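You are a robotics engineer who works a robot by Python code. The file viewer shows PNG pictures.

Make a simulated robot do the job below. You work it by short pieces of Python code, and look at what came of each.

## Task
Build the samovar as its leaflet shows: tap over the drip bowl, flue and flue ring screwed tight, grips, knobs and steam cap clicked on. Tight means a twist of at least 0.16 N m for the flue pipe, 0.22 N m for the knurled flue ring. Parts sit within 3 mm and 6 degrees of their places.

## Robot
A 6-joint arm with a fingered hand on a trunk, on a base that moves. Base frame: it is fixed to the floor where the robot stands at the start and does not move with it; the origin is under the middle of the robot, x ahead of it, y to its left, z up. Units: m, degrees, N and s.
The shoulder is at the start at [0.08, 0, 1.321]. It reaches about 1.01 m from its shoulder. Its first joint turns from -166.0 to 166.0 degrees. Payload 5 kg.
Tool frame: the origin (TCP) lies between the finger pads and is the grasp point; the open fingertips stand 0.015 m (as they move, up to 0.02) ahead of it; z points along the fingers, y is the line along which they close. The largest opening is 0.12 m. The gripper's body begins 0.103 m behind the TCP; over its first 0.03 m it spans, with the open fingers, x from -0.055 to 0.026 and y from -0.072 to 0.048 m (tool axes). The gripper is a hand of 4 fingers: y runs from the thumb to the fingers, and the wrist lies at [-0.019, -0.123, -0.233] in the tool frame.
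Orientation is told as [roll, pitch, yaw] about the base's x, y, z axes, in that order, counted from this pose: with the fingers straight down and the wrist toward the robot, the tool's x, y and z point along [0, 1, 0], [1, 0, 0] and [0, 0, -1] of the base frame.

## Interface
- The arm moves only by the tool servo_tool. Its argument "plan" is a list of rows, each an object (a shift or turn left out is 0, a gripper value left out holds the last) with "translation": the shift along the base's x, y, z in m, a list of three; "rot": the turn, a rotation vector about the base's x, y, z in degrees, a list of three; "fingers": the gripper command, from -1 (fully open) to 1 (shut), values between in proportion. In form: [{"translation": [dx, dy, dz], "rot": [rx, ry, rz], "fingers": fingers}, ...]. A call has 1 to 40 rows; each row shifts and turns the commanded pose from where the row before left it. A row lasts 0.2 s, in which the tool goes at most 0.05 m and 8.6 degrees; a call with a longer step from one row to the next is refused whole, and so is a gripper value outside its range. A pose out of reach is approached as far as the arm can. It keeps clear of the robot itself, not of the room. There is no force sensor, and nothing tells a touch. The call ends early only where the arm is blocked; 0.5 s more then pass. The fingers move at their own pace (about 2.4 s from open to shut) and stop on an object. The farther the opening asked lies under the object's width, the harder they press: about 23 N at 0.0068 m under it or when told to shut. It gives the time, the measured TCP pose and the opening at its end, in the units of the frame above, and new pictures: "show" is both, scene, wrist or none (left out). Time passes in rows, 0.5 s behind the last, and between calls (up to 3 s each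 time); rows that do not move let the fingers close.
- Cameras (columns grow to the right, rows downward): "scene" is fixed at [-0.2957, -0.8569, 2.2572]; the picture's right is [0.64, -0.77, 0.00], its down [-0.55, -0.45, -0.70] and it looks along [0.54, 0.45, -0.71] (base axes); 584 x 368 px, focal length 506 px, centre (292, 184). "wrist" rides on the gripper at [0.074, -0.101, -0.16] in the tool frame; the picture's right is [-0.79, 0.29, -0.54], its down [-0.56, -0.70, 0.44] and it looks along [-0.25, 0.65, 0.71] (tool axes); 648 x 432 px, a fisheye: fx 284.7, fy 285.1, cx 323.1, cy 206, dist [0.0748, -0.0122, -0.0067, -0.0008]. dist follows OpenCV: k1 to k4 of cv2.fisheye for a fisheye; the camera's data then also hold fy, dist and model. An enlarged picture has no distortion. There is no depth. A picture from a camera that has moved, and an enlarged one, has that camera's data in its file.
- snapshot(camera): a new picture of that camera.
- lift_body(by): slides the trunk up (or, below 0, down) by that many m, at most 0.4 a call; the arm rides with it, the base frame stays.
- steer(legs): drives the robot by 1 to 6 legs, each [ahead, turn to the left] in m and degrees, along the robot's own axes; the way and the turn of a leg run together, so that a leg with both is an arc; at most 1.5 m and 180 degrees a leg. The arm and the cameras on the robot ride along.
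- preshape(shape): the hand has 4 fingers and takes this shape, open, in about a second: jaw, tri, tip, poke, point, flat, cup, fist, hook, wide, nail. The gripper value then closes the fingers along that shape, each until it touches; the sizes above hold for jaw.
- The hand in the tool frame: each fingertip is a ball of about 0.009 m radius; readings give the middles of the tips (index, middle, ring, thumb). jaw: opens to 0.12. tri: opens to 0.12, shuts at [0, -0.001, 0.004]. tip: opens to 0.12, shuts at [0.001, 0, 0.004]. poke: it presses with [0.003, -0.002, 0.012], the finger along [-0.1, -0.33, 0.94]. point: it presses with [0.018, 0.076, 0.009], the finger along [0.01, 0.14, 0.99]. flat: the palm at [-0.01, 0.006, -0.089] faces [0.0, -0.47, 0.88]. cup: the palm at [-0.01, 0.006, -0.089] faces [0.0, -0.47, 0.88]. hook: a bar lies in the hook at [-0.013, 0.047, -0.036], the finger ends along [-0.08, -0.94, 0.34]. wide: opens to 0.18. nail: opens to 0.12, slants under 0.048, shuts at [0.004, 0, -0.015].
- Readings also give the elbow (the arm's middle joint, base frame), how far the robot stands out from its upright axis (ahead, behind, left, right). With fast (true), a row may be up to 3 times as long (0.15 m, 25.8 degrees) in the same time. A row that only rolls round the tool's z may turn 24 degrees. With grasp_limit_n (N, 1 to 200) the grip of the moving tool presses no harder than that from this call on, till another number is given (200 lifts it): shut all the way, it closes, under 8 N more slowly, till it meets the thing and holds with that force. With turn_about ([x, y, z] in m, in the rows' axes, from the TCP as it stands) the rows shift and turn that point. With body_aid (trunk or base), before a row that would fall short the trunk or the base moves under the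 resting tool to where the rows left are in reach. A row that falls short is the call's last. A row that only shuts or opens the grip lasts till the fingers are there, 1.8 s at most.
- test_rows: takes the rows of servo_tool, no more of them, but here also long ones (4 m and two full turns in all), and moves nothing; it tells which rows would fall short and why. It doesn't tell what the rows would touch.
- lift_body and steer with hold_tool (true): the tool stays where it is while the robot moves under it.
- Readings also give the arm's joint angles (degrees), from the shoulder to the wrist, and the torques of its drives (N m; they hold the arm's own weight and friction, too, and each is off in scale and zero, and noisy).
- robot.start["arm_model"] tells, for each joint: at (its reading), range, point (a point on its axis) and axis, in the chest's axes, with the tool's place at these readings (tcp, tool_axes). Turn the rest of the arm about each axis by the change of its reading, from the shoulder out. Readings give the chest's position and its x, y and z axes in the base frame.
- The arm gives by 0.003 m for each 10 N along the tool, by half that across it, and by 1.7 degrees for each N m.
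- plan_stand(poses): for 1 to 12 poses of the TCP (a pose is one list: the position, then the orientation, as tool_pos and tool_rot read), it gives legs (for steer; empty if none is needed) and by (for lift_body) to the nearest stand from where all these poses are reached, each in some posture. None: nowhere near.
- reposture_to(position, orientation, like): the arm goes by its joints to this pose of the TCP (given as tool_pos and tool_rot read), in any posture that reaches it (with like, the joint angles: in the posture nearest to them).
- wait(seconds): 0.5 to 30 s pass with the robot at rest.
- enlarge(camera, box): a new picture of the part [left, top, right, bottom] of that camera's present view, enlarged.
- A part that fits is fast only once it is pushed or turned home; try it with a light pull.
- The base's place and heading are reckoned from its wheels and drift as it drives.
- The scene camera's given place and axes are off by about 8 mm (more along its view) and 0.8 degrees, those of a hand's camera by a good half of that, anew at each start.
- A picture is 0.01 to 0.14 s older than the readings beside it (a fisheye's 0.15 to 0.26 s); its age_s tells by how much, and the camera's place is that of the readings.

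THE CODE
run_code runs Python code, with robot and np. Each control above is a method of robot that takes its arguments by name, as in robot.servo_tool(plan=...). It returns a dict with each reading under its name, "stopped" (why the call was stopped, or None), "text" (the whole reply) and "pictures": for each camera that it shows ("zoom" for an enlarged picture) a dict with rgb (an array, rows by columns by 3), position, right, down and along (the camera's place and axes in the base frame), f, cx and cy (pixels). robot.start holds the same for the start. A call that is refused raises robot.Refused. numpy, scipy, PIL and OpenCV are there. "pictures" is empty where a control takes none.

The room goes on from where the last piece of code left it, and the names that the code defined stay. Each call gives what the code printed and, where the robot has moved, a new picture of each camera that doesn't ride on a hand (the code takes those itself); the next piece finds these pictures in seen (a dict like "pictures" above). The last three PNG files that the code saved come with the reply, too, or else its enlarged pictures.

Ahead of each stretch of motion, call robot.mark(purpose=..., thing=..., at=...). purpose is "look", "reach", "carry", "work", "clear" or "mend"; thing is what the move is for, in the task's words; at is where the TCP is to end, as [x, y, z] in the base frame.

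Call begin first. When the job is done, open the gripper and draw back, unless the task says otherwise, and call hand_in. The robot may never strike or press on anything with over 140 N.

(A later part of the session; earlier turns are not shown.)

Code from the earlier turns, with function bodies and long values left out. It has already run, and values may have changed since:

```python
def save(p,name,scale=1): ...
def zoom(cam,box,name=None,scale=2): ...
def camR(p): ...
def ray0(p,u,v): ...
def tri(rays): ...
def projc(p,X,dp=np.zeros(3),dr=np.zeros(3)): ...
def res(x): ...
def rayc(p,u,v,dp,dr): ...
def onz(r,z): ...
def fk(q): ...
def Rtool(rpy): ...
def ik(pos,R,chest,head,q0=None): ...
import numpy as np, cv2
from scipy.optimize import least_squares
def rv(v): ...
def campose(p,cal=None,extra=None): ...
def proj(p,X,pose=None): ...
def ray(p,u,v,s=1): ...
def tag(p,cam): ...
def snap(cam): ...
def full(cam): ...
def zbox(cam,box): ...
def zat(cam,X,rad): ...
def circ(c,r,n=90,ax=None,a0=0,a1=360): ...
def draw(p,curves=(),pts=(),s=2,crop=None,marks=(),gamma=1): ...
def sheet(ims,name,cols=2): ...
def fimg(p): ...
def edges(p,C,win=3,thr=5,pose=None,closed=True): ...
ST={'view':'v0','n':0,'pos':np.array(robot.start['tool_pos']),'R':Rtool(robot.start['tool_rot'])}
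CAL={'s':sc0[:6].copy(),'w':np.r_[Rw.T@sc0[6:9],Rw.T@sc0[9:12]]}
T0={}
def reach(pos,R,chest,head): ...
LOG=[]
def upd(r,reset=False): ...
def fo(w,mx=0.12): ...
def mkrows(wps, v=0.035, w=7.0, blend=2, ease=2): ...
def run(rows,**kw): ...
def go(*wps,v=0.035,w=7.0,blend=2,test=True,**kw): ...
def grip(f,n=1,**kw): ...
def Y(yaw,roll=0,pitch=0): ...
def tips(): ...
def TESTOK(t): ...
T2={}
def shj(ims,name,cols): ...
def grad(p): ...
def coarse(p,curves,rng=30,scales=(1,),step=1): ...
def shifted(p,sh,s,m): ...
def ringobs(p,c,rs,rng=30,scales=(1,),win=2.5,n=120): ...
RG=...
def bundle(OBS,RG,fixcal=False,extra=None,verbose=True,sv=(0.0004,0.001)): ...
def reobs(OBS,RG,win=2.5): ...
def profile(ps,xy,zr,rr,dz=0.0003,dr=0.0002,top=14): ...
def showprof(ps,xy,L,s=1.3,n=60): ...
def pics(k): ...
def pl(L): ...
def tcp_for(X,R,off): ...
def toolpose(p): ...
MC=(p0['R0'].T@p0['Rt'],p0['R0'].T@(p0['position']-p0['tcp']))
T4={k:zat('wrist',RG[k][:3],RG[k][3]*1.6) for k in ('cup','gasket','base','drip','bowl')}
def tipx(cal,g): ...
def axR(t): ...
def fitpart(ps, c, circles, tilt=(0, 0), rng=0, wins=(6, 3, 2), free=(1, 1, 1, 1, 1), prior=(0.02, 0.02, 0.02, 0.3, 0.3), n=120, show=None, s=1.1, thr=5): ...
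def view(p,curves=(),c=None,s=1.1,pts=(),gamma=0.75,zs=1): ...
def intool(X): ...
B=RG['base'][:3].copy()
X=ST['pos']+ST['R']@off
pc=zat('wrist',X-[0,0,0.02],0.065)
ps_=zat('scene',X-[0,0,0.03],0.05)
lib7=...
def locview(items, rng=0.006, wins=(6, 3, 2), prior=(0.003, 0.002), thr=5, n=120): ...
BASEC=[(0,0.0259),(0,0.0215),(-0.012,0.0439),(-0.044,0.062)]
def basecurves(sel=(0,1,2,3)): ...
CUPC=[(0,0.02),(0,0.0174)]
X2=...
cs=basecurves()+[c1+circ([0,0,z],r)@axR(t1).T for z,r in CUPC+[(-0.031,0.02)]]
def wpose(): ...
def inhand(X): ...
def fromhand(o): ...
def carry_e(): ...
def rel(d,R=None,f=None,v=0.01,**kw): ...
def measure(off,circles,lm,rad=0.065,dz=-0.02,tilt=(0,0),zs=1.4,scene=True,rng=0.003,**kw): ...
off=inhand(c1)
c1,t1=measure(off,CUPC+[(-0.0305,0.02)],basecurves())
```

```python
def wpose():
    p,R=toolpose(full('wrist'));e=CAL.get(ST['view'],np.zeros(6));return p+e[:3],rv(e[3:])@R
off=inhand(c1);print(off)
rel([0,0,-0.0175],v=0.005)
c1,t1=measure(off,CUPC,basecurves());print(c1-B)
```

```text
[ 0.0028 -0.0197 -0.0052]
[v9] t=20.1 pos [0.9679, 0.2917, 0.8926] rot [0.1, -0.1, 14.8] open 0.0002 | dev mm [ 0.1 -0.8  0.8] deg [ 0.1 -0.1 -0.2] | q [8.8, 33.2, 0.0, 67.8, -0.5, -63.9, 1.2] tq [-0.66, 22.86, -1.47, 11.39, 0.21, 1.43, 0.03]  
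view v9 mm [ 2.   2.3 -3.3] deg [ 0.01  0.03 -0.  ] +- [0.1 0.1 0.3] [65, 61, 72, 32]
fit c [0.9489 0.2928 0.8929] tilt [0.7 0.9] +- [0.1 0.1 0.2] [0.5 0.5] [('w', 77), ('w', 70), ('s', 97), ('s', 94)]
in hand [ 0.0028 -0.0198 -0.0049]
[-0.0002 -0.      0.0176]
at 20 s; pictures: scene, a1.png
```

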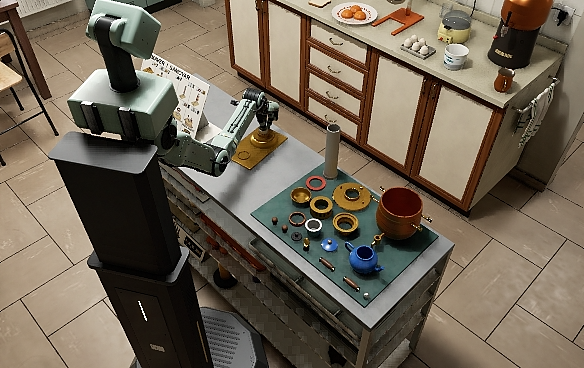

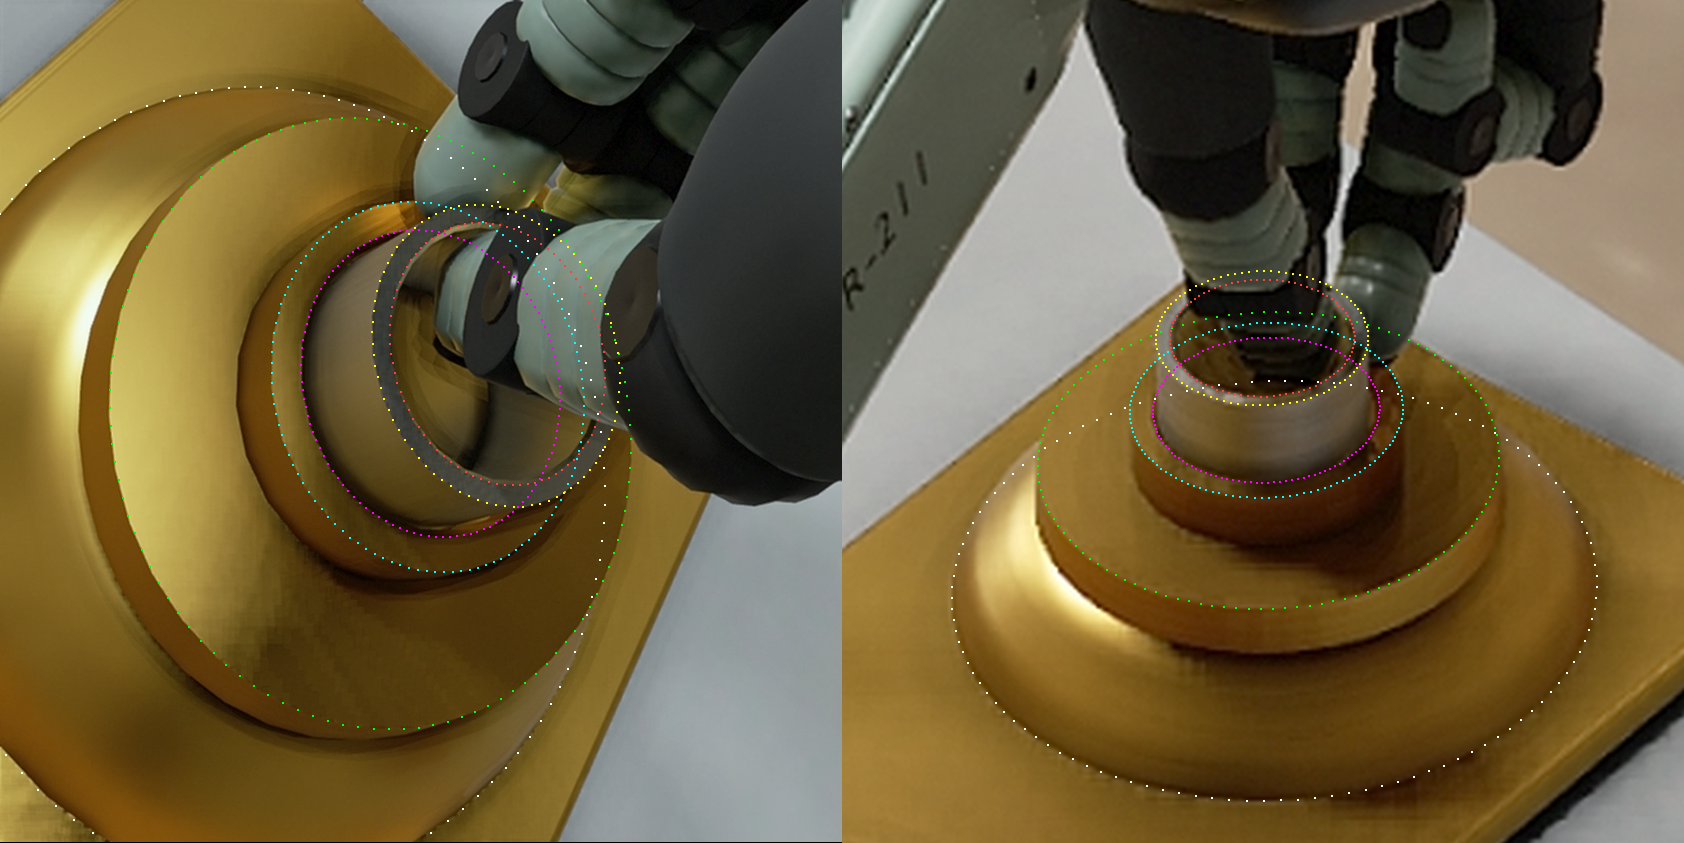

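```python
robot.mark(purpose='clear',thing='steel fire cup',at=(ST['cp']+[0,0,0.04]).tolist())
grip(fo(0.014));print(ST['r']['fingertips'])
go((ST['cp']+[0,0,0.02],None,None,0.01),(ST['cp']+[0,0,0.04],None),v=0.02)
carry_e();c1,t1=measure(inhand(B+[0,0,0.012]),CUPC,basecurves(),dz=-0.01,rng=0.005);print(c1-B)
T10={'drip':zat('wrist',[0.816,0.291,0.833],0.04)};T10['base']=ST['pc']
save(snap('wrist'),'w.png',1.5)
```

```text
[v10] t=21.6 pos [0.9679, 0.2919, 0.8921] rot [0.2, 0.0, 14.8] open 0.016 | dev mm [ 0.1 -0.6  0.3] deg [ 0.2  0.1 -0.2] | q [8.8, 33.3, 0.0, 67.7, -0.5, -63.9, 1.2] tq [0.11, 23.63, -0.55, 12.62, 0.15, 1.51, 0.07]  
[[0.011, 0.0149, 0.0048], [-0.0115, 0.0165, 0.0042], [-0.0327, -0.0085, -0.0666], [-0.0002, -0.0184, 0.0033]]
[v11] t=23.1 pos [0.9677, 0.2933, 0.9323] rot [0.2, -0.1, 14.8] open 0.0157 | dev mm [-0.1  0.8  0.5] deg [ 0.2 -0.  -0.2] | q [8.8, 34.1, 0.0, 72.9, -0.5, -69.9, 1.2] tq [-0.89, 23.5, -1.86, 12.24, 0.17, 1.51, 0.03]  
view v11 mm [ 1.6  2.3 -3.6] deg [ 0.03 -0.   -0.  ] +- [0.1 0.1 0.3] [87, 73, 85, 53]
fit c [0.9489 0.2934 0.8873] tilt [0.  0.8] +- [0.1 0.1 0.1] [0.5 0.4] [('w', 95), ('w', 67), ('s', 117), ('s', 102)]
in hand [ 0.0032 -0.0204  0.0399]
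[-0.0003  0.0006  0.012 ]
at 23 s; pictures: scene, a1.png, w.png
```

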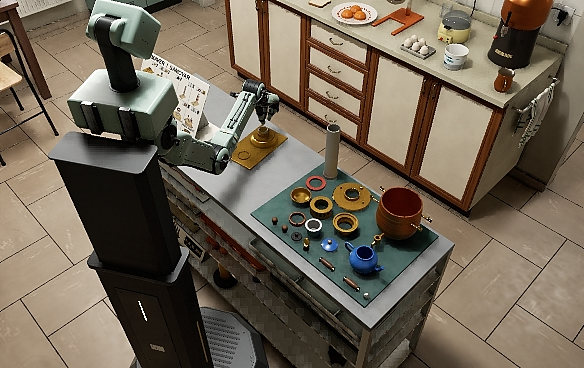

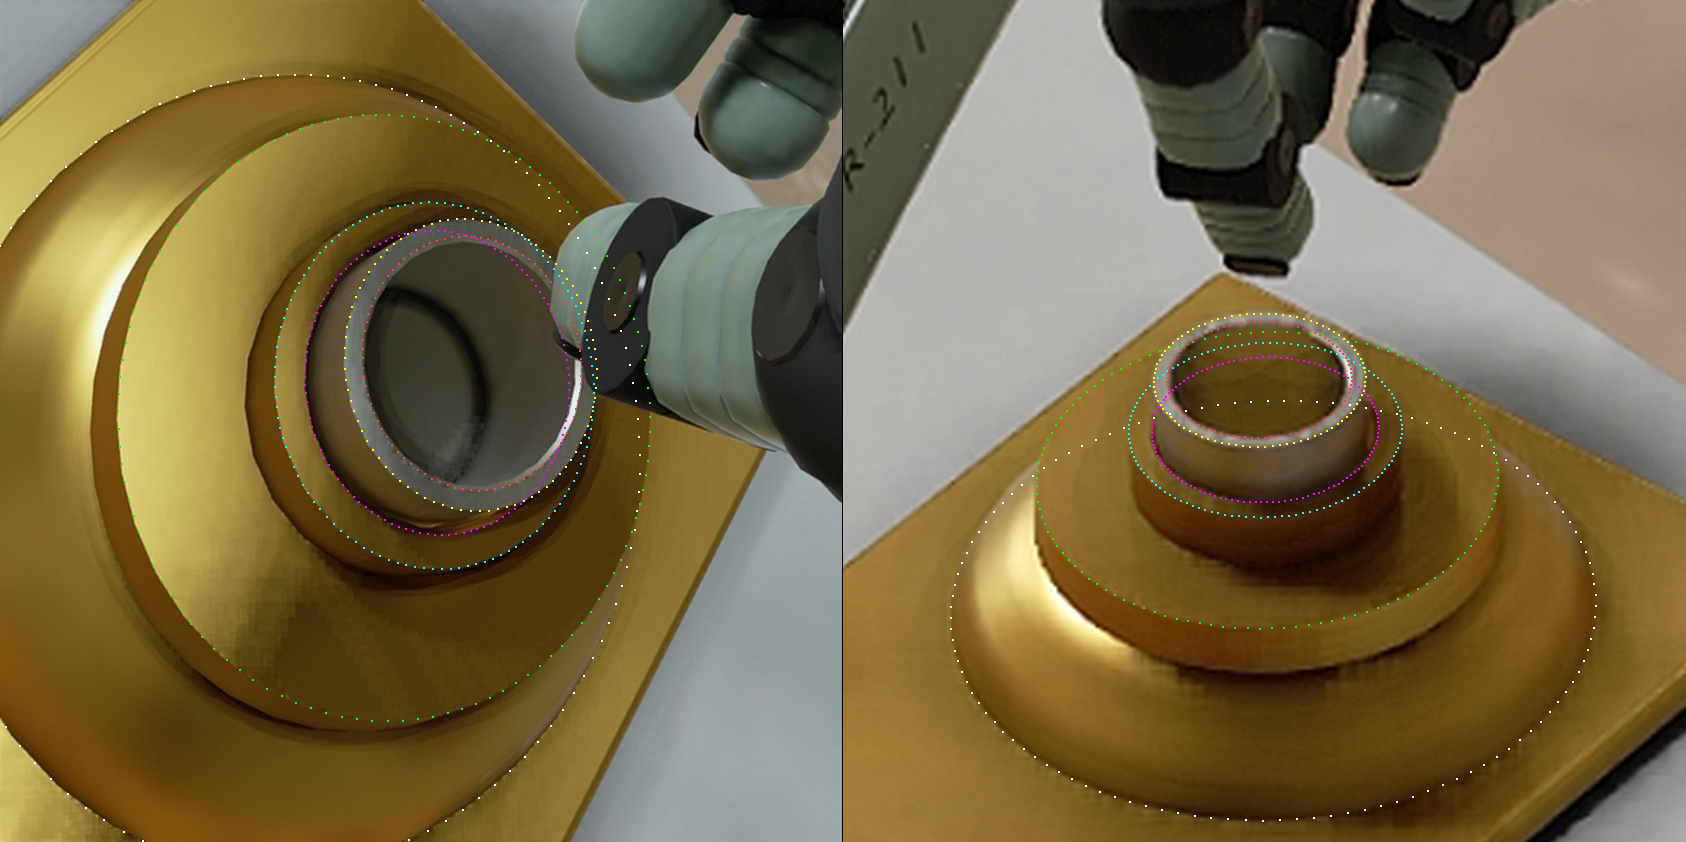

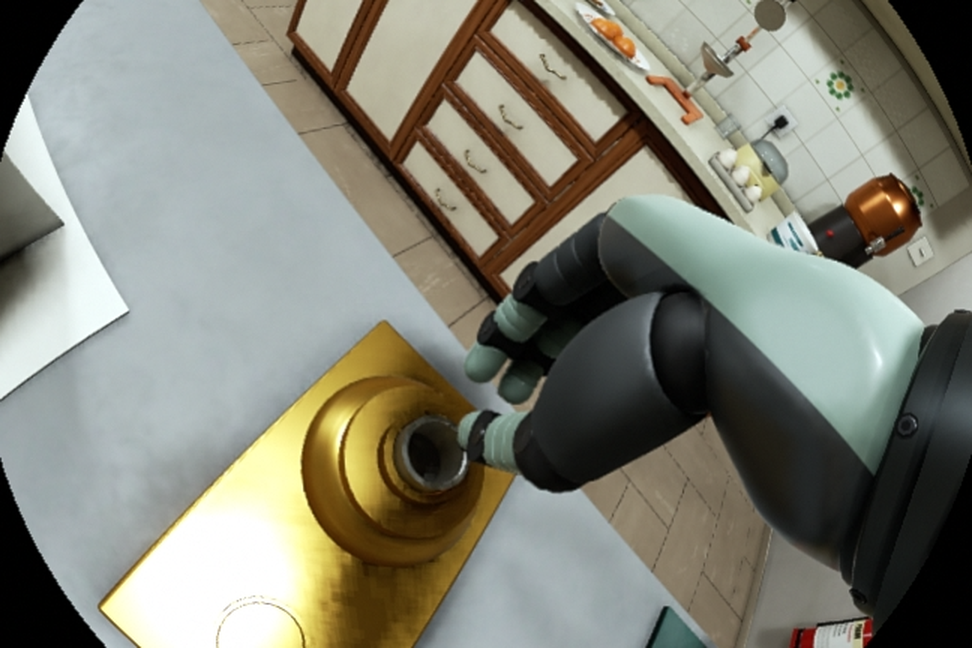

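```python
sd=zat('scene',[0.816,0.291,0.833],0.05)
cD,_=fitpart([T0['drip','scene'],T2['drip','wrist'],T4['drip']],[0.817,0.2915,0.8335],[(0,0.0235),(0,0.026)],free=(1,1,1,0,0),rng=0.002,show='a1.png',s=0.9,wins=(3,2,2))
print(pl(profile([T0['drip','scene'],T2['drip','wrist'],T4['drip']],cD[:2],(0.825,0.838),(0.02,0.03),dz=0.0002,dr=0.0001,top=6)))
print(cD-B,np.degrees(np.arctan2(*(B-cD)[1::-1])))
pb=pics('bowl')+[T4['bowl']]
print(pl(profile(pb,RG['bowl'][:2],(0.82,0.86),(0.012,0.043),top=8)))
sheet([view(p,[circ([*RG['bowl'][:2],z],r,60) for z,r in ((0.8566,0.04),(0.850,0.04),(0.828,0.022))],s=1.3) for p in (pb[1],pb[3])],'a2.png')
```

```text
fit c [0.8168 0.2892 0.8361] tilt [-0.  0.] +- [0.1 0.2 0.2] [0. 0.] [('s', 85), ('s', 88), ('w', 119), ('w', 90), ('w', 100), ('w', 115)]
[(0.836, 0.0235, 0.73), (0.8334, 0.0238, 0.73), (0.8312, 0.026, 0.72), (0.8346, 0.0227, 0.7), (0.832, 0.0227, 0.66), (0.8312, 0.0221, 0.65)]
[-0.1323 -0.0036 -0.0392] 1.5440314876881636
[(0.8566, 0.04, 0.91), (0.8566, 0.037, 0.88), (0.8326, 0.018, 0.73), (0.8497, 0.0392, 0.3), (0.844, 0.0356, 0.3), (0.8467, 0.0372, 0.28), (0.8224, 0.0368, 0.24), (0.8266, 0.0428, 0.24)]
at 23 s; pictures: a1.png, a2.png
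```

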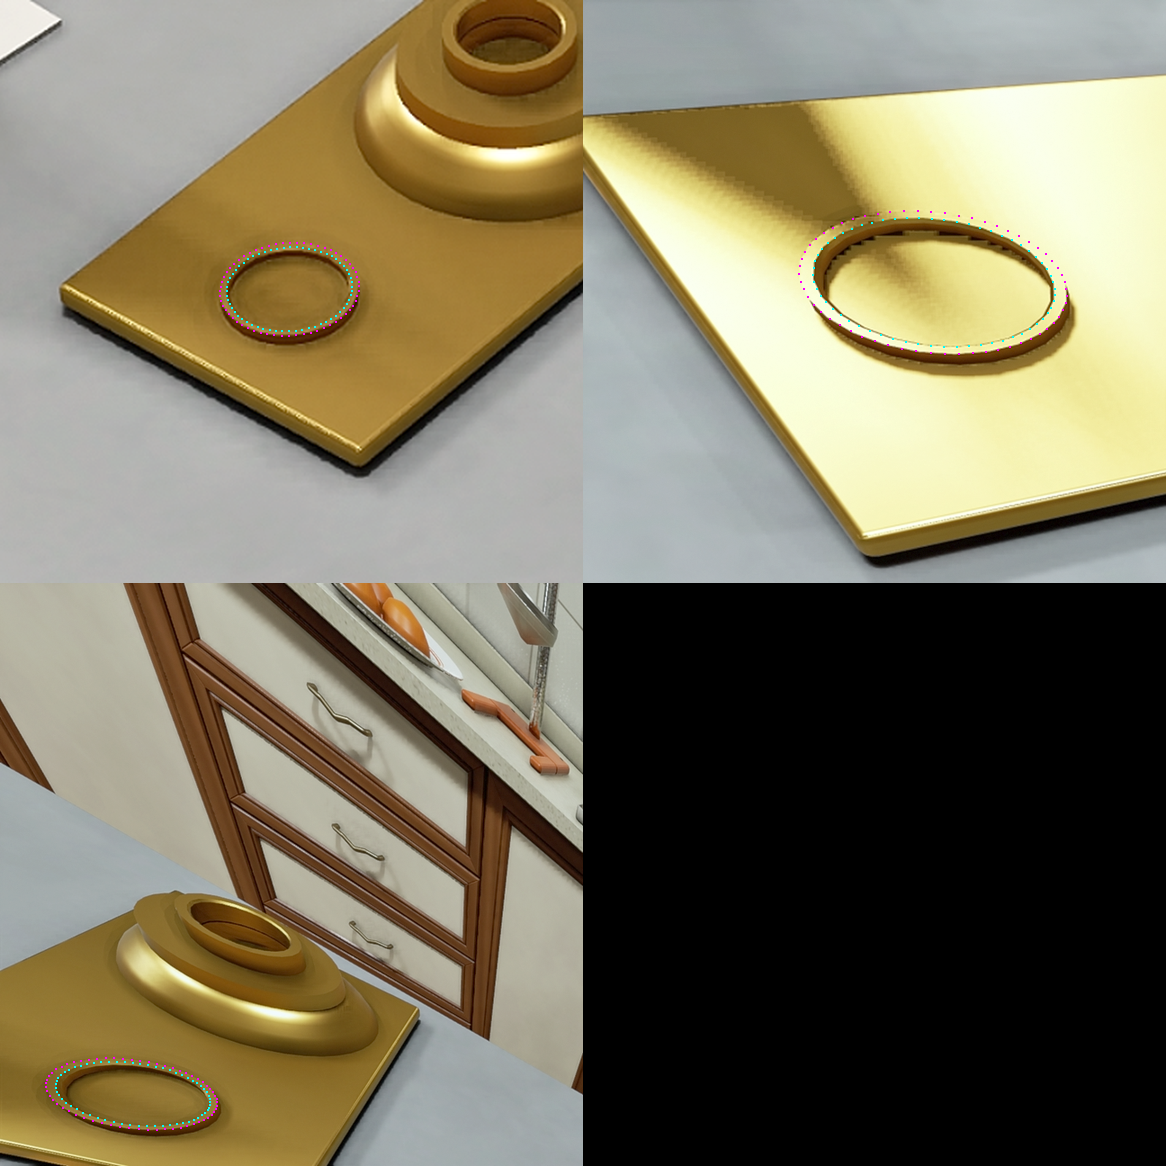

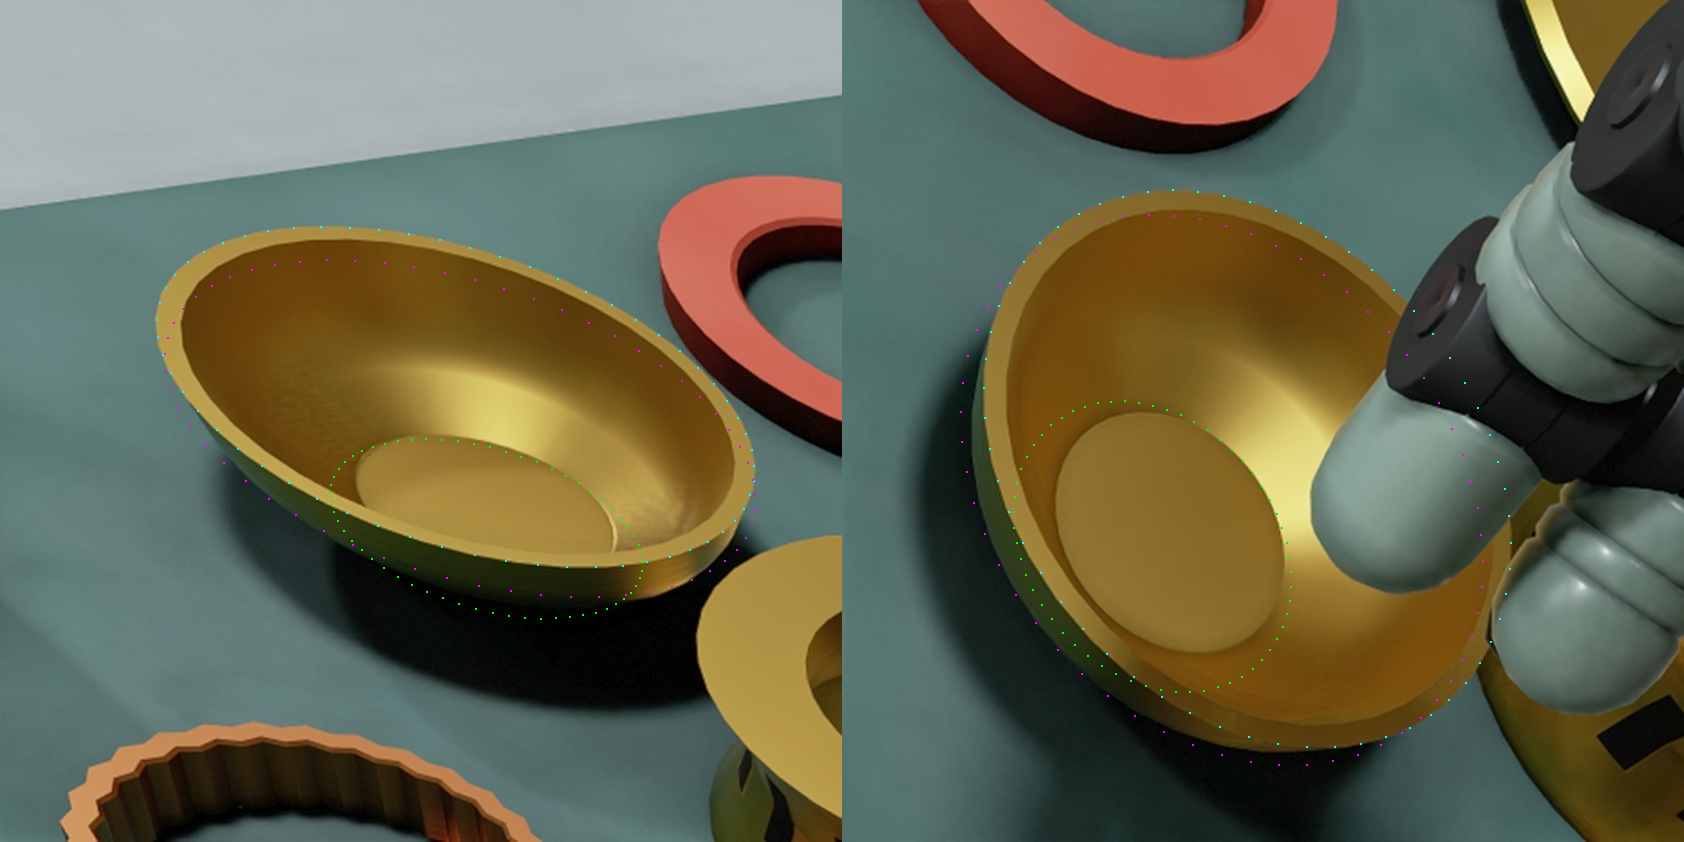

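```python
D=np.array([0.8168,0.2892,0.8355])
bw=RG['bowl'][:3].copy();Rg=Y(0)
robot.mark(purpose='reach',thing='drip bowl',at=[bw[0],bw[1],0.853])
go(([0.90,0.20,0.96],Y(12),fo(0.104)),([bw[0],bw[1]+0.02,0.93],Rg),([bw[0],bw[1],0.885],Rg,None,0.02),v=0.04)
def rimcurves(k): return [circ(RG[k][:3],r,120) for r in RG[k][3:]]
def register(keys,rad=1.5,show='a1.png',**kw):
    carry_e();it=[(zat('wrist',RG[k][:3],max(RG[k][3]*rad,0.025)),rimcurves(k)) for k in keys];e=locview(it,**kw)
    if show: sheet([view(p,cs,s=1.0 if len(it)>2 else 1.3,pts=wtips()) for p,cs in it],show,3)
    print('hand at',wpose()[0]);return it
def wtips(): p,R=wpose();return p+np.array(ST['r']['fingertips'])@R.T
CAL[ST['view']]=np.zeros(6)
it=register(['bowl','gasket']);print(ST['r']['fingertips'])
```

```text
[v12] t=26.3 pos [0.7697, -0.0517, 0.8854] rot [0.2, 0.1, 0.3] open 0.103 | dev mm [0.7 1.1 0.4] deg [0.2 0.1 0.3] | q [47.1, 4.4, 0.0, 109.7, 13.8, -79.6, -20.9] tq [-0.42, 11.6, -1.64, 11.87, 0.76, 1.58, 0.01]  
view v12 mm [ 1.4  1.3 -3.5] deg [ 0.02 -0.02  0.1 ] +- [0.2 0.1 0.3] [83, 68, 76]
hand at [ 0.7699 -0.0505  0.8825]
[[0.0104, 0.0608, 0.0041], [-0.011, 0.0612, 0.0033], [-0.0333, -0.0083, -0.0651], [0.0003, -0.062, 0.0028]]
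at 26 s; pictures: scene, a1.png
```

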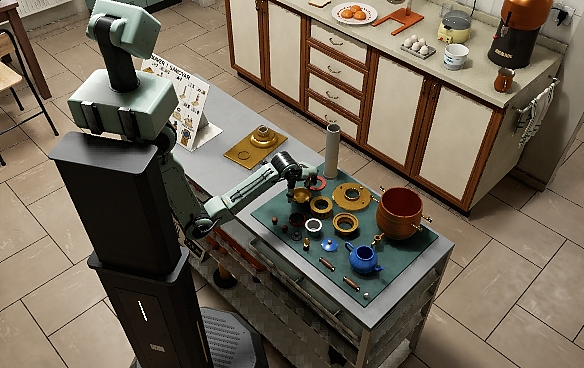

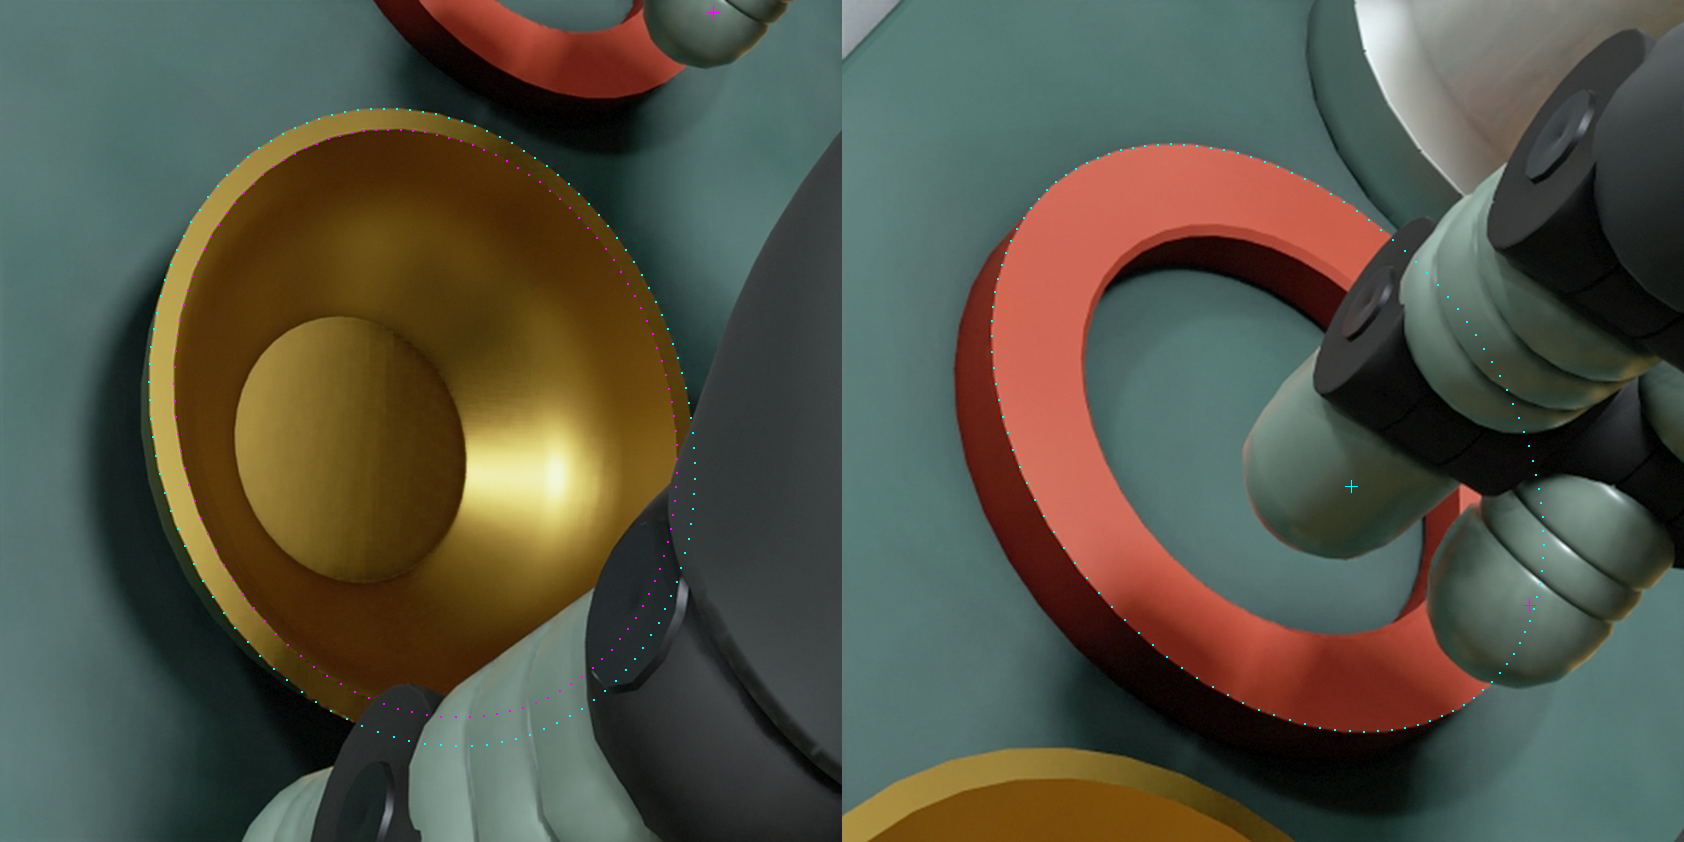

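```python
r=robot.snapshot(camera='wrist');print(r.keys());print(r['text'])
print(toolpose(full('wrist'))[0],ST['pos'],toolpose(tag(r['pictures']['wrist'],'wrist'))[0])
print(MC[0].T@MC[1],MC[0])
ps_=zat('scene',ST['pos'],0.06)
tp12=wtips()
view(ps_,pts=tp12,s=1.6).save('a1.png')
print(ST['r']['chest position'],[ (l['chest position'],l['robot x, y, heading']) for l in LOG])
```

```text
dict_keys(['stopped', 'text', 'taken', 'pictures'])
taken
[ 0.7686 -0.0518  0.886 ] [ 0.7697 -0.0517  0.8854] [ 0.7686 -0.0518  0.886 ]
[ 0.0736 -0.1015 -0.1606] [[-0.7886  0.289  -0.5427]
 [-0.5605 -0.7008  0.4413]
 [-0.2528  0.6522  0.7146]]
[0.2068, 0.0443, 1.4175] [([0.0005, -0.0008, 1.4185], [-0.0006, 0.0002, -0.2]), ([0.2082, 0.0452, 1.4174], [0.2072, 0.0473, 24.7]), ([0.2067, 0.0443, 1.4175], [0.207, 0.0472, 24.7]), ([0.2066, 0.0445, 1.4175], [0.2071, 0.0472, 24.7]), ([0.2063, 0.0446, 1.4175], [0.2071, 0.0472, 24.7]), ([0.2067, 0.0445, 1.4175], [0.2071, 0.0472, 24.7]), ([0.2068, 0.0445, 1.4175], [0.2071, 0.0472, 24.7]), ([0.2069, 0.0446, 1.4175], [0.2071, 0.0472, 24.7]), ([0.2066, 0.0445, 1.4175], [0.2071, 0.0472, 24.7]), ([0.2067, 0.0445, 1.4175], [0.2071, 0.0472, 24.7]), ([0.2068, 0.0446, 1.4175], [0.2071, 0.0472, 24.7]), ([0.2068, 0.0443, 1.4175], [0.2071, 0.0472, 24.7])]
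at 26 s; pictures: a1.png
```

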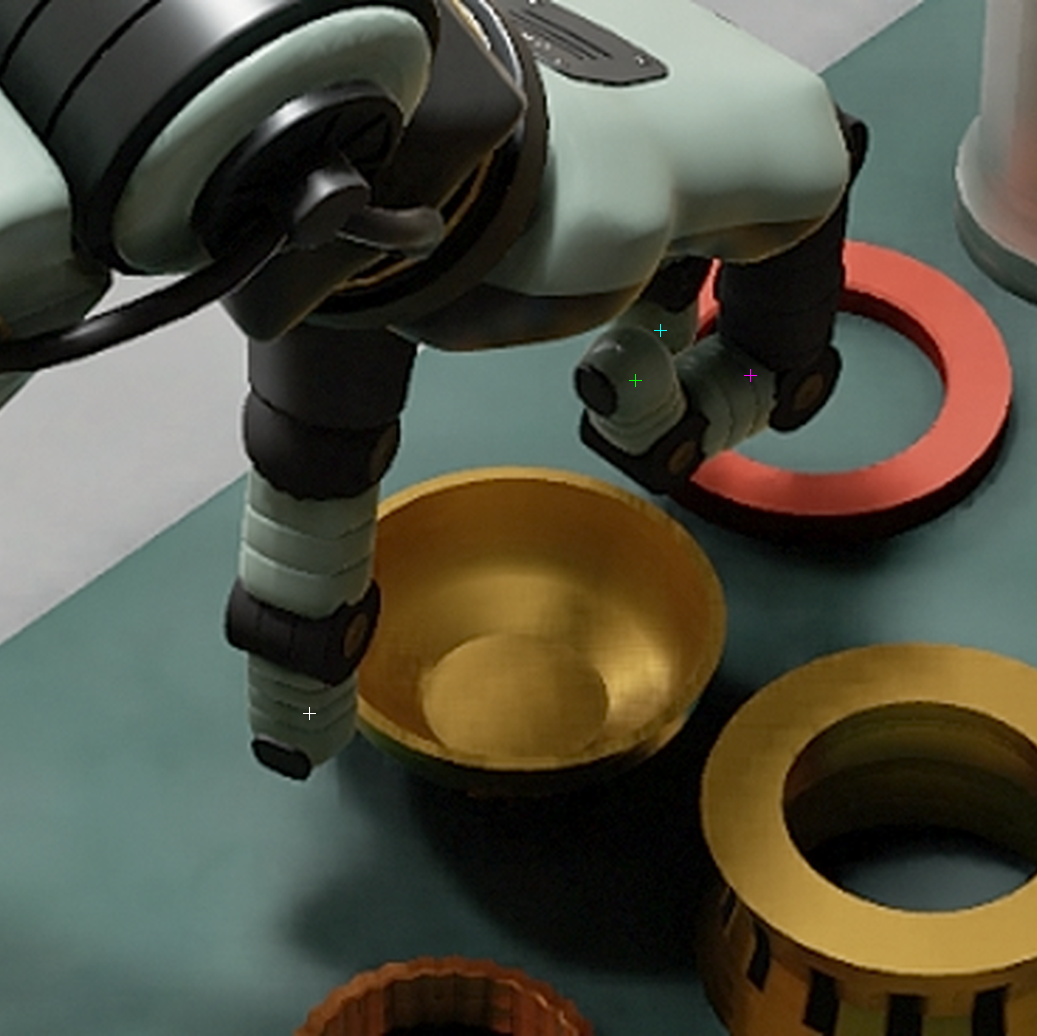

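```python
DEL=np.array([0.0016,0,0])
def wpose():
    p,R=toolpose(full('wrist'));e=CAL.get(ST['view'],np.zeros(6));R=rv(e[3:])@R;return p+e[:3]+R@DEL,R
def to(target):  # command that puts the true TCP at target, given the present registration
    return ST['cp']+np.array(target)-wpose()[0]
pg=to([bw[0],bw[1],0.851])
go((pg+[0,0,0.015],None),(pg,None,fo(0.094),0.01),v=0.02)
r=grip(1,grasp_limit_n=8);print(r['fingertips'])
BOWLC=[(0,0.04),(0,0.037),(-0.024,0.018)]
carry_e();c1,t1=measure(inhand(bw),BOWLC,[],dz=-0.005,rng=0.005)
```

```text
[v13] t=27.8 pos [0.7676, -0.0573, 0.8534] rot [0.1, 0.0, -0.2] open 0.0949 | dev mm [-0.4 -0.7 -0.1] deg [ 0.1 -0.  -0.2] | q [47.6, 3.3, 0.0, 105.7, 14.0, -74.6, -22.2] tq [-1.06, 12.31, -1.27, 11.87, 0.74, 1.51, -0.07]  
[v14] t=29.7 pos [0.7676, -0.0573, 0.8532] rot [0.1, 0.0, -0.2] open 0.0668 | dev mm [-0.4 -0.7 -0.3] deg [ 0.1 -0.  -0.2] | q [47.6, 3.3, 0.0, 105.7, 14.0, -74.6, -22.2] tq [-0.69, 12.15, -1.23, 12.14, 0.8, 1.52, 0.06]  
[[0.0103, 0.0405, 0.005], [-0.0106, 0.0417, 0.0051], [-0.0328, -0.008, -0.0716], [-0.0007, -0.0454, 0.0029]]
fit c [ 0.7687 -0.0529  0.8568] tilt [-0.2 -0.4] +- [0.2 0.1 0.2] [0.2 0.2] [('w', 66), ('w', 63), ('w', 86), ('s', 41), ('s', 30), ('s', 46)]
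in hand [ 0.0009 -0.0008 -0.0067]
at 30 s; pictures: scene, a1.png
```

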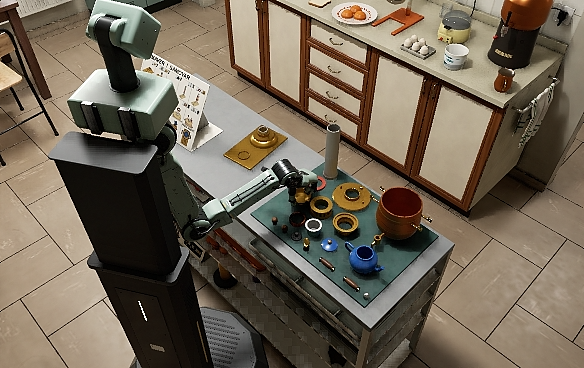

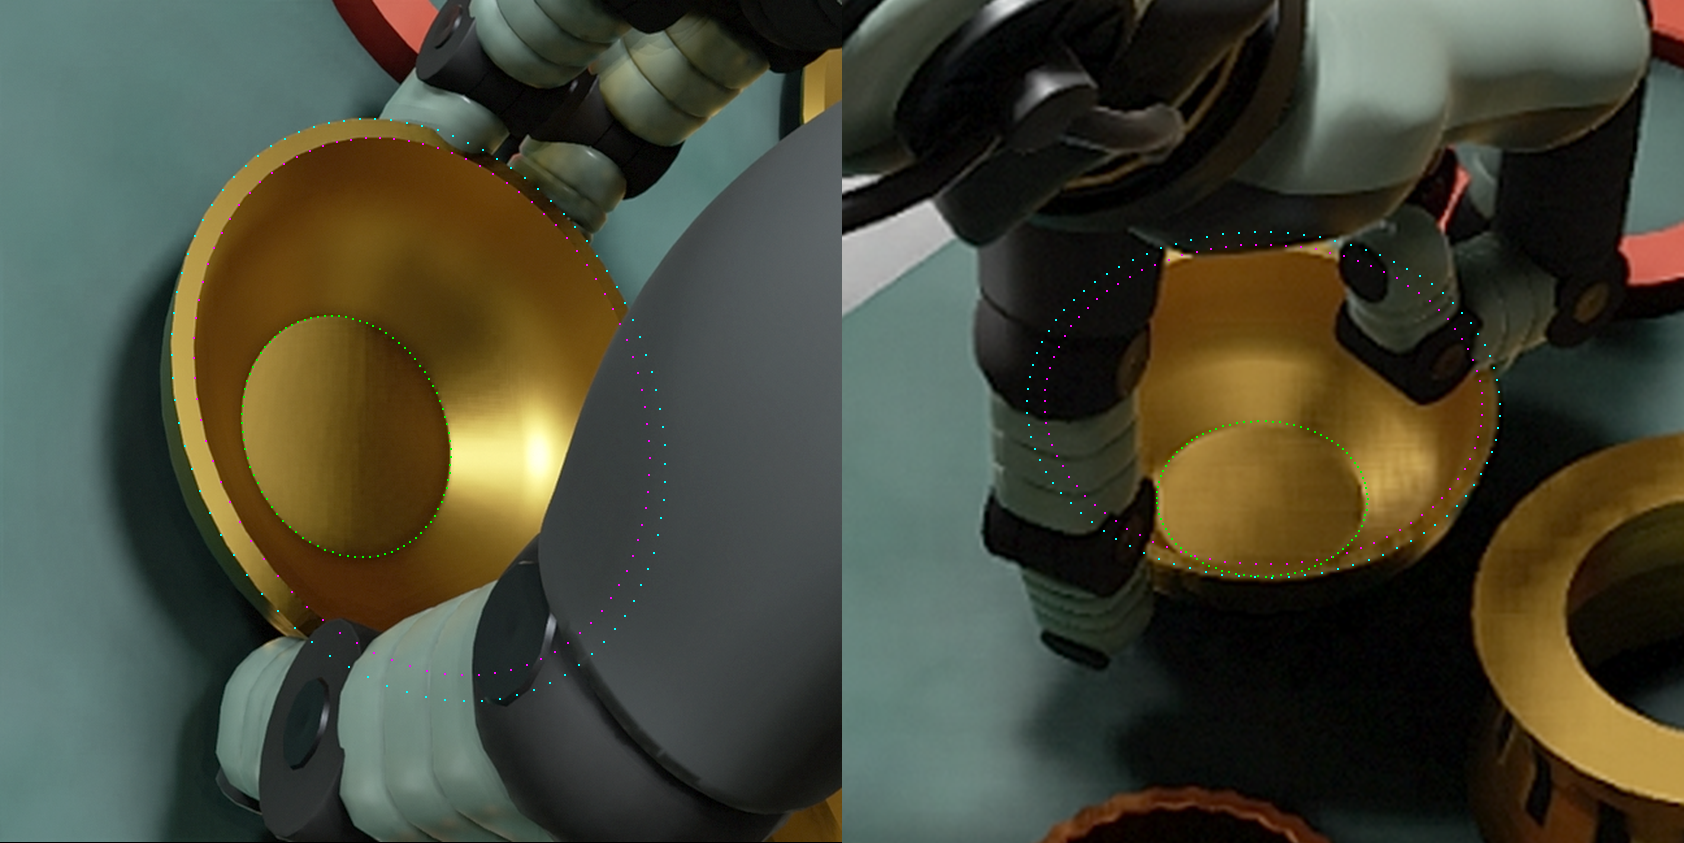

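```python
off=inhand(c1);Rp=Y(10)
def aim(X,R,off,e=None):  # command for the held point off to come to X
    return ST['cp']+tcp_for(X,R,off)-wpose()[0]+(0 if e is None else CAL[ST['view']][:3]-e)
EB=np.array([0.0016,0.0023,-0.0036])
ph=aim([D[0],D[1],0.871],Rp,off,EB)
robot.mark(purpose='carry',thing='drip bowl',at=(ph-[0,0,0.011]).tolist())
go((ST['cp']+[0,0,0.025],None,None,0.015),([0.775,0.0,0.91],Y(2)),(ph+[0,-0.02,0.03],Rp),(ph,Rp,None,0.02),v=0.04)
carry_e();pb_=zat('wrist',B-[0,0,0.01],0.07);locview([(pb_,basecurves()+[circ([0.9489,0.2934,0.8873],0.02,120)])])
c1,t1=measure(off,BOWLC,[],dz=-0.015,rng=0.004);print(c1-D,c1-0.029*axR(t1)[:,2]-D)
```

```text
[v15] t=32.8 pos [0.8165, 0.2844, 0.87] rot [-0.1, -0.1, 10.1] open 0.0661 | dev mm [ 0.5 -0.2  2.2] deg [-0.1 -0.1  0.1] | q [3.1, 11.1, 0.0, 98.3, -7.3, -73.1, 11.3] tq [0.36, 15.03, -0.19, 12.7, -0.02, 1.67, -0.05]  
view v15 mm [ 2.2 -1.3 -0.3] deg [-0.03  0.03 -0.01] +- [0.6 0.3 0.5] [25, 19, 50, 7, 36]
fit c [0.8167 0.2861 0.8744] tilt [-0.6 -0.3] +- [0.2 0.1 0.2] [0.2 0.2] [('w', 63), ('w', 65), ('w', 90), ('s', 33), ('s', 35), ('s', 27)]
in hand [ 0.001  -0.0009 -0.0072]
[-0.0001 -0.0031  0.0389] [-0.     -0.0034  0.0099]
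at 33 s; pictures: scene, a1.png
```

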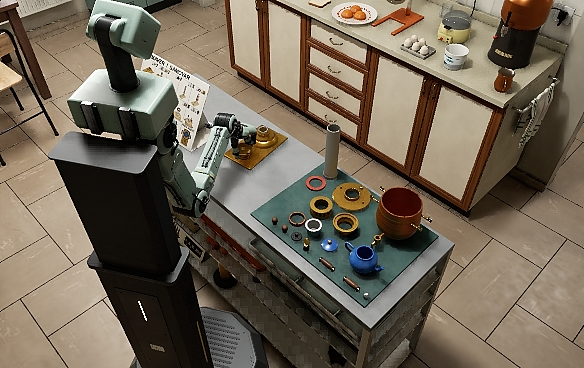

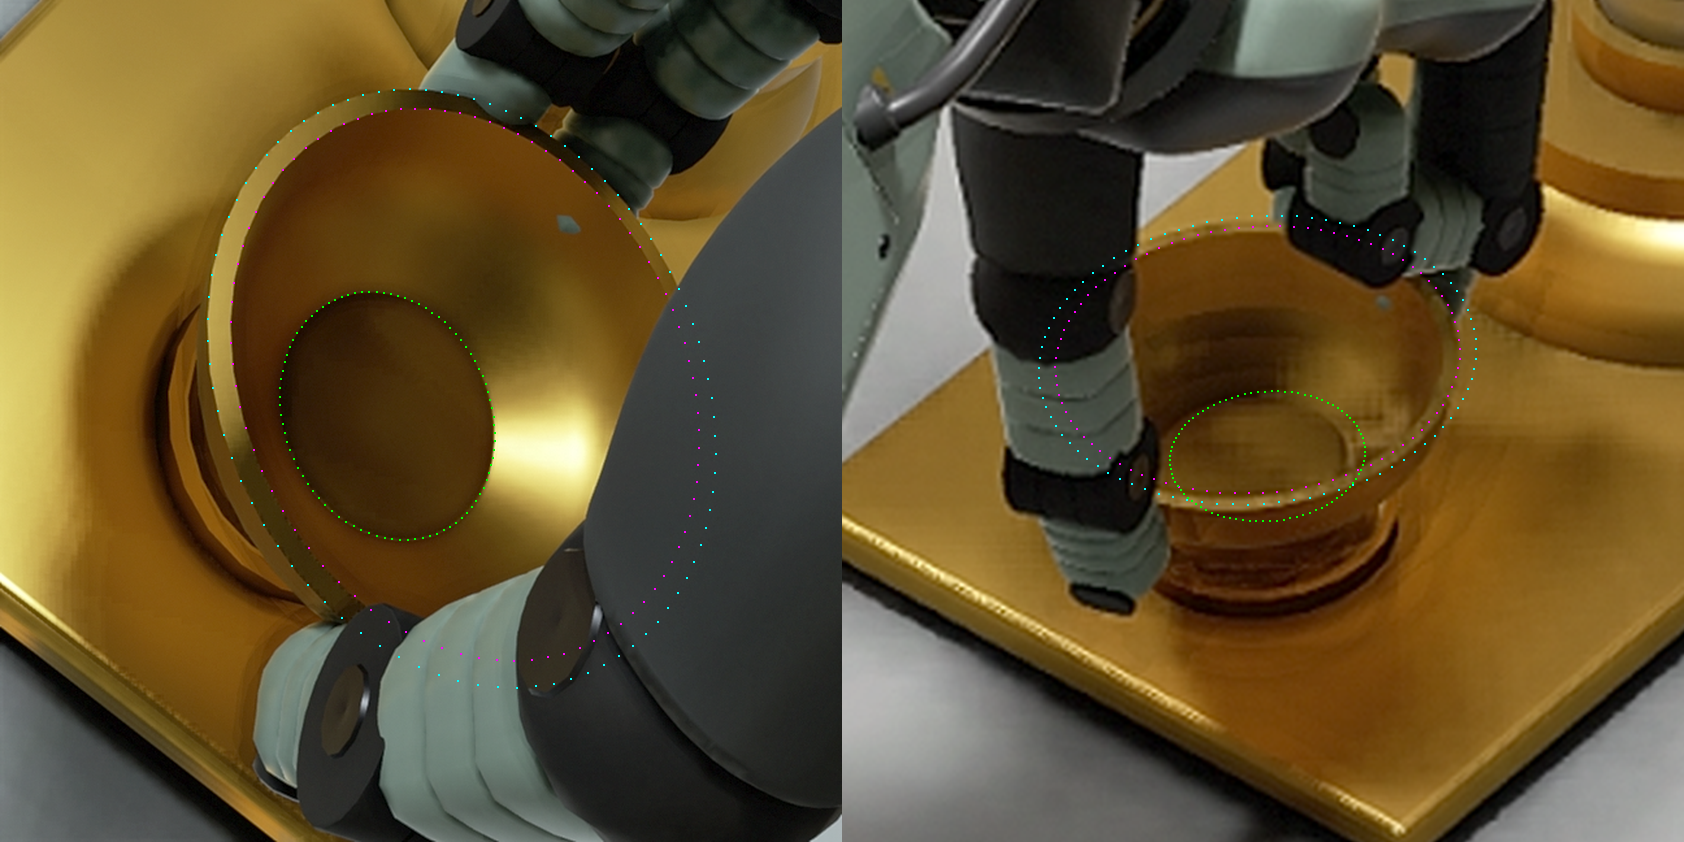

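```python
lib8=r'''
def isclosed(C): return np.linalg.norm(C[0]-C[-1])<1.5*np.linalg.norm(C[0]-C[1])
def joint(pws,pss,c,U,lms,tilt=(0,0,0),wins=(6,4,3,2),rng=0.004,eprior=(0.003,0.002),pprior=(0.02,0.02,0.02,0.3,0.3,1e-6),thr=5,e0=None,Us=None):
    # held part (curves U in its own frame) in wrist and scene pictures, fixed landmarks lms=[(picture,[curves])] in the wrist view
    v=pws[0]['view'];x0=np.r_[c,tilt,CAL[v] if e0 is None else e0];x=np.r_[c,tilt,CAL[v]];pri=np.r_[pprior,np.repeat(eprior,3)]
    for it,w in enumerate(wins):
        ob=[];CAL[v]=x[6:].copy()
        for p,Cs,held in [(p,U,1) for p in pws]+[(p,U if Us is None else Us,1) for p in pss]+[(p,Cs,0) for p,Cs in lms]:
            W=[x[:3]+u@rv(x[3:6]).T if held else u for u in Cs];q=p
            if rng and it==0:
                R,o=campose(p);b=coarse(p,[C[::2] for C in W],int(rng*p['f']/((W[0].mean(0)-o)@R[:,2]))+1,(0.985,1,1.015) if p['cam']=='wrist' else (1,));q=shifted(p,*b[1:])
            for u,C in zip(Cs,W):
                ok,uv,nn=edges(q,C,w if p['cam']=='wrist' else max(w/2,1.5),thr,closed=isclosed(C));ob.append((p,held,u[ok],uv[ok],nn[ok]))
        def raw(x):
            R=rv(x[3:6]);ps={}
            for p,*_ in ob:
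                if id(p) not in ps: ps[id(p)]=campose(p,extra=x[6:])
            return [((proj(p,x[:3]+u@R.T if h else u,ps[id(p)])-uv)*nn).sum(1) for p,h,u,uv,nn in ob]
        def f(x):
            z=np.concatenate([r/((0.4 if o[0]['cam']=='scene' else 0.8)*max(1,w/3)) for r,o in zip(raw(x),ob)])
            return np.r_[np.sign(z)*np.sqrt(2*np.log1p(z*z/2))*0.25,(x-x0)/pri]
        so=least_squares(f,x,x_scale=[1e-3]*3+[1e-2]*3+[1e-3]*6);x=so.x
    CAL[v]=x[6:].copy();sd=np.sqrt(np.diag(np.linalg.inv(so.jac.T@so.jac)))
    print('joint c',x[:3].round(4),'rot',np.degrees(x[3:6]).round(1),'+-',(sd[:3]*1e3).round(1),np.degrees(sd[3:6]).round(1),'| e',(x[6:9]*1e3).round(1),np.degrees(x[9:]).round(2),[('sw'[o[0]['cam']=='wrist']+'LH'[o[1]],int((np.abs(r)<1).sum())) for r,o in zip(raw(x),ob)])
    return x[:3],x[3:6]
def mkU(circles,n=120): return [circ([0,0,k[0]],k[1],n,None,*(k[2:4] if len(k)>2 else (0,360))) for k in circles]
def measure(off,U,lm,rad=0.065,dz=-0.02,tilt=(0,0,0),zs=1.4,scene=True,lm2=(),s=1.3,fresh=True,**kw):
    if not isinstance(U[0],np.ndarray): U=mkU(U)
    carry_e();X=fromhand(off)
    if fresh: ST['pc']=zat('wrist',X+[0,0,dz],rad);ST['ps']=zat('scene',X+[0,0,dz],max(0.05,rad*0.8))
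    pc,ps_=ST['pc'],ST['ps']
    c,t=joint([pc],[ps_] if scene else [],X,U,([(pc,lm)] if len(lm) else [])+list(lm2),tilt,**kw)
    cs=[c+u@rv(t).T for u in U]+list(lm)
    sheet([view(pc,cs,s=s),view(ps_,cs,X+[0,0,dz],s=s,zs=zs)],'a1.png');print('in hand',inhand(c))
    return c,t
'''
open('lib8.py','w').write(lib8);exec(lib8)
off=inhand(c1);CAL[ST['view']]=np.r_[0.001,0.001,-0.003,0,0,0]
dripc=[circ(D,0.026,60,a0=60,a1=200),circ(D,0.0235,60,a0=60,a1=200)]
c1,t1=measure(off,BOWLC,dripc,dz=-0.015,rng=0.002);print(c1-D,c1-0.029*rv(t1)[:,2]-D)
```

```text
joint c [0.8145 0.2884 0.8731] rot [-0.5 -0.2 -0. ] +- [0.3 0.2 0.3] [0.2 0.2 0. ] | e [ 0.1  1.  -1.7] [-0.    0.02  0.  ] [('wH', 63), ('wH', 64), ('wH', 84), ('sH', 67), ('sH', 65), ('sH', 65), ('wL', 21), ('wL', 15)]
in hand [ 0.001  -0.0009 -0.0072]
[-0.0023 -0.0008  0.0376] [-0.0021 -0.0011  0.0086]
at 33 s; pictures: a1.png
```

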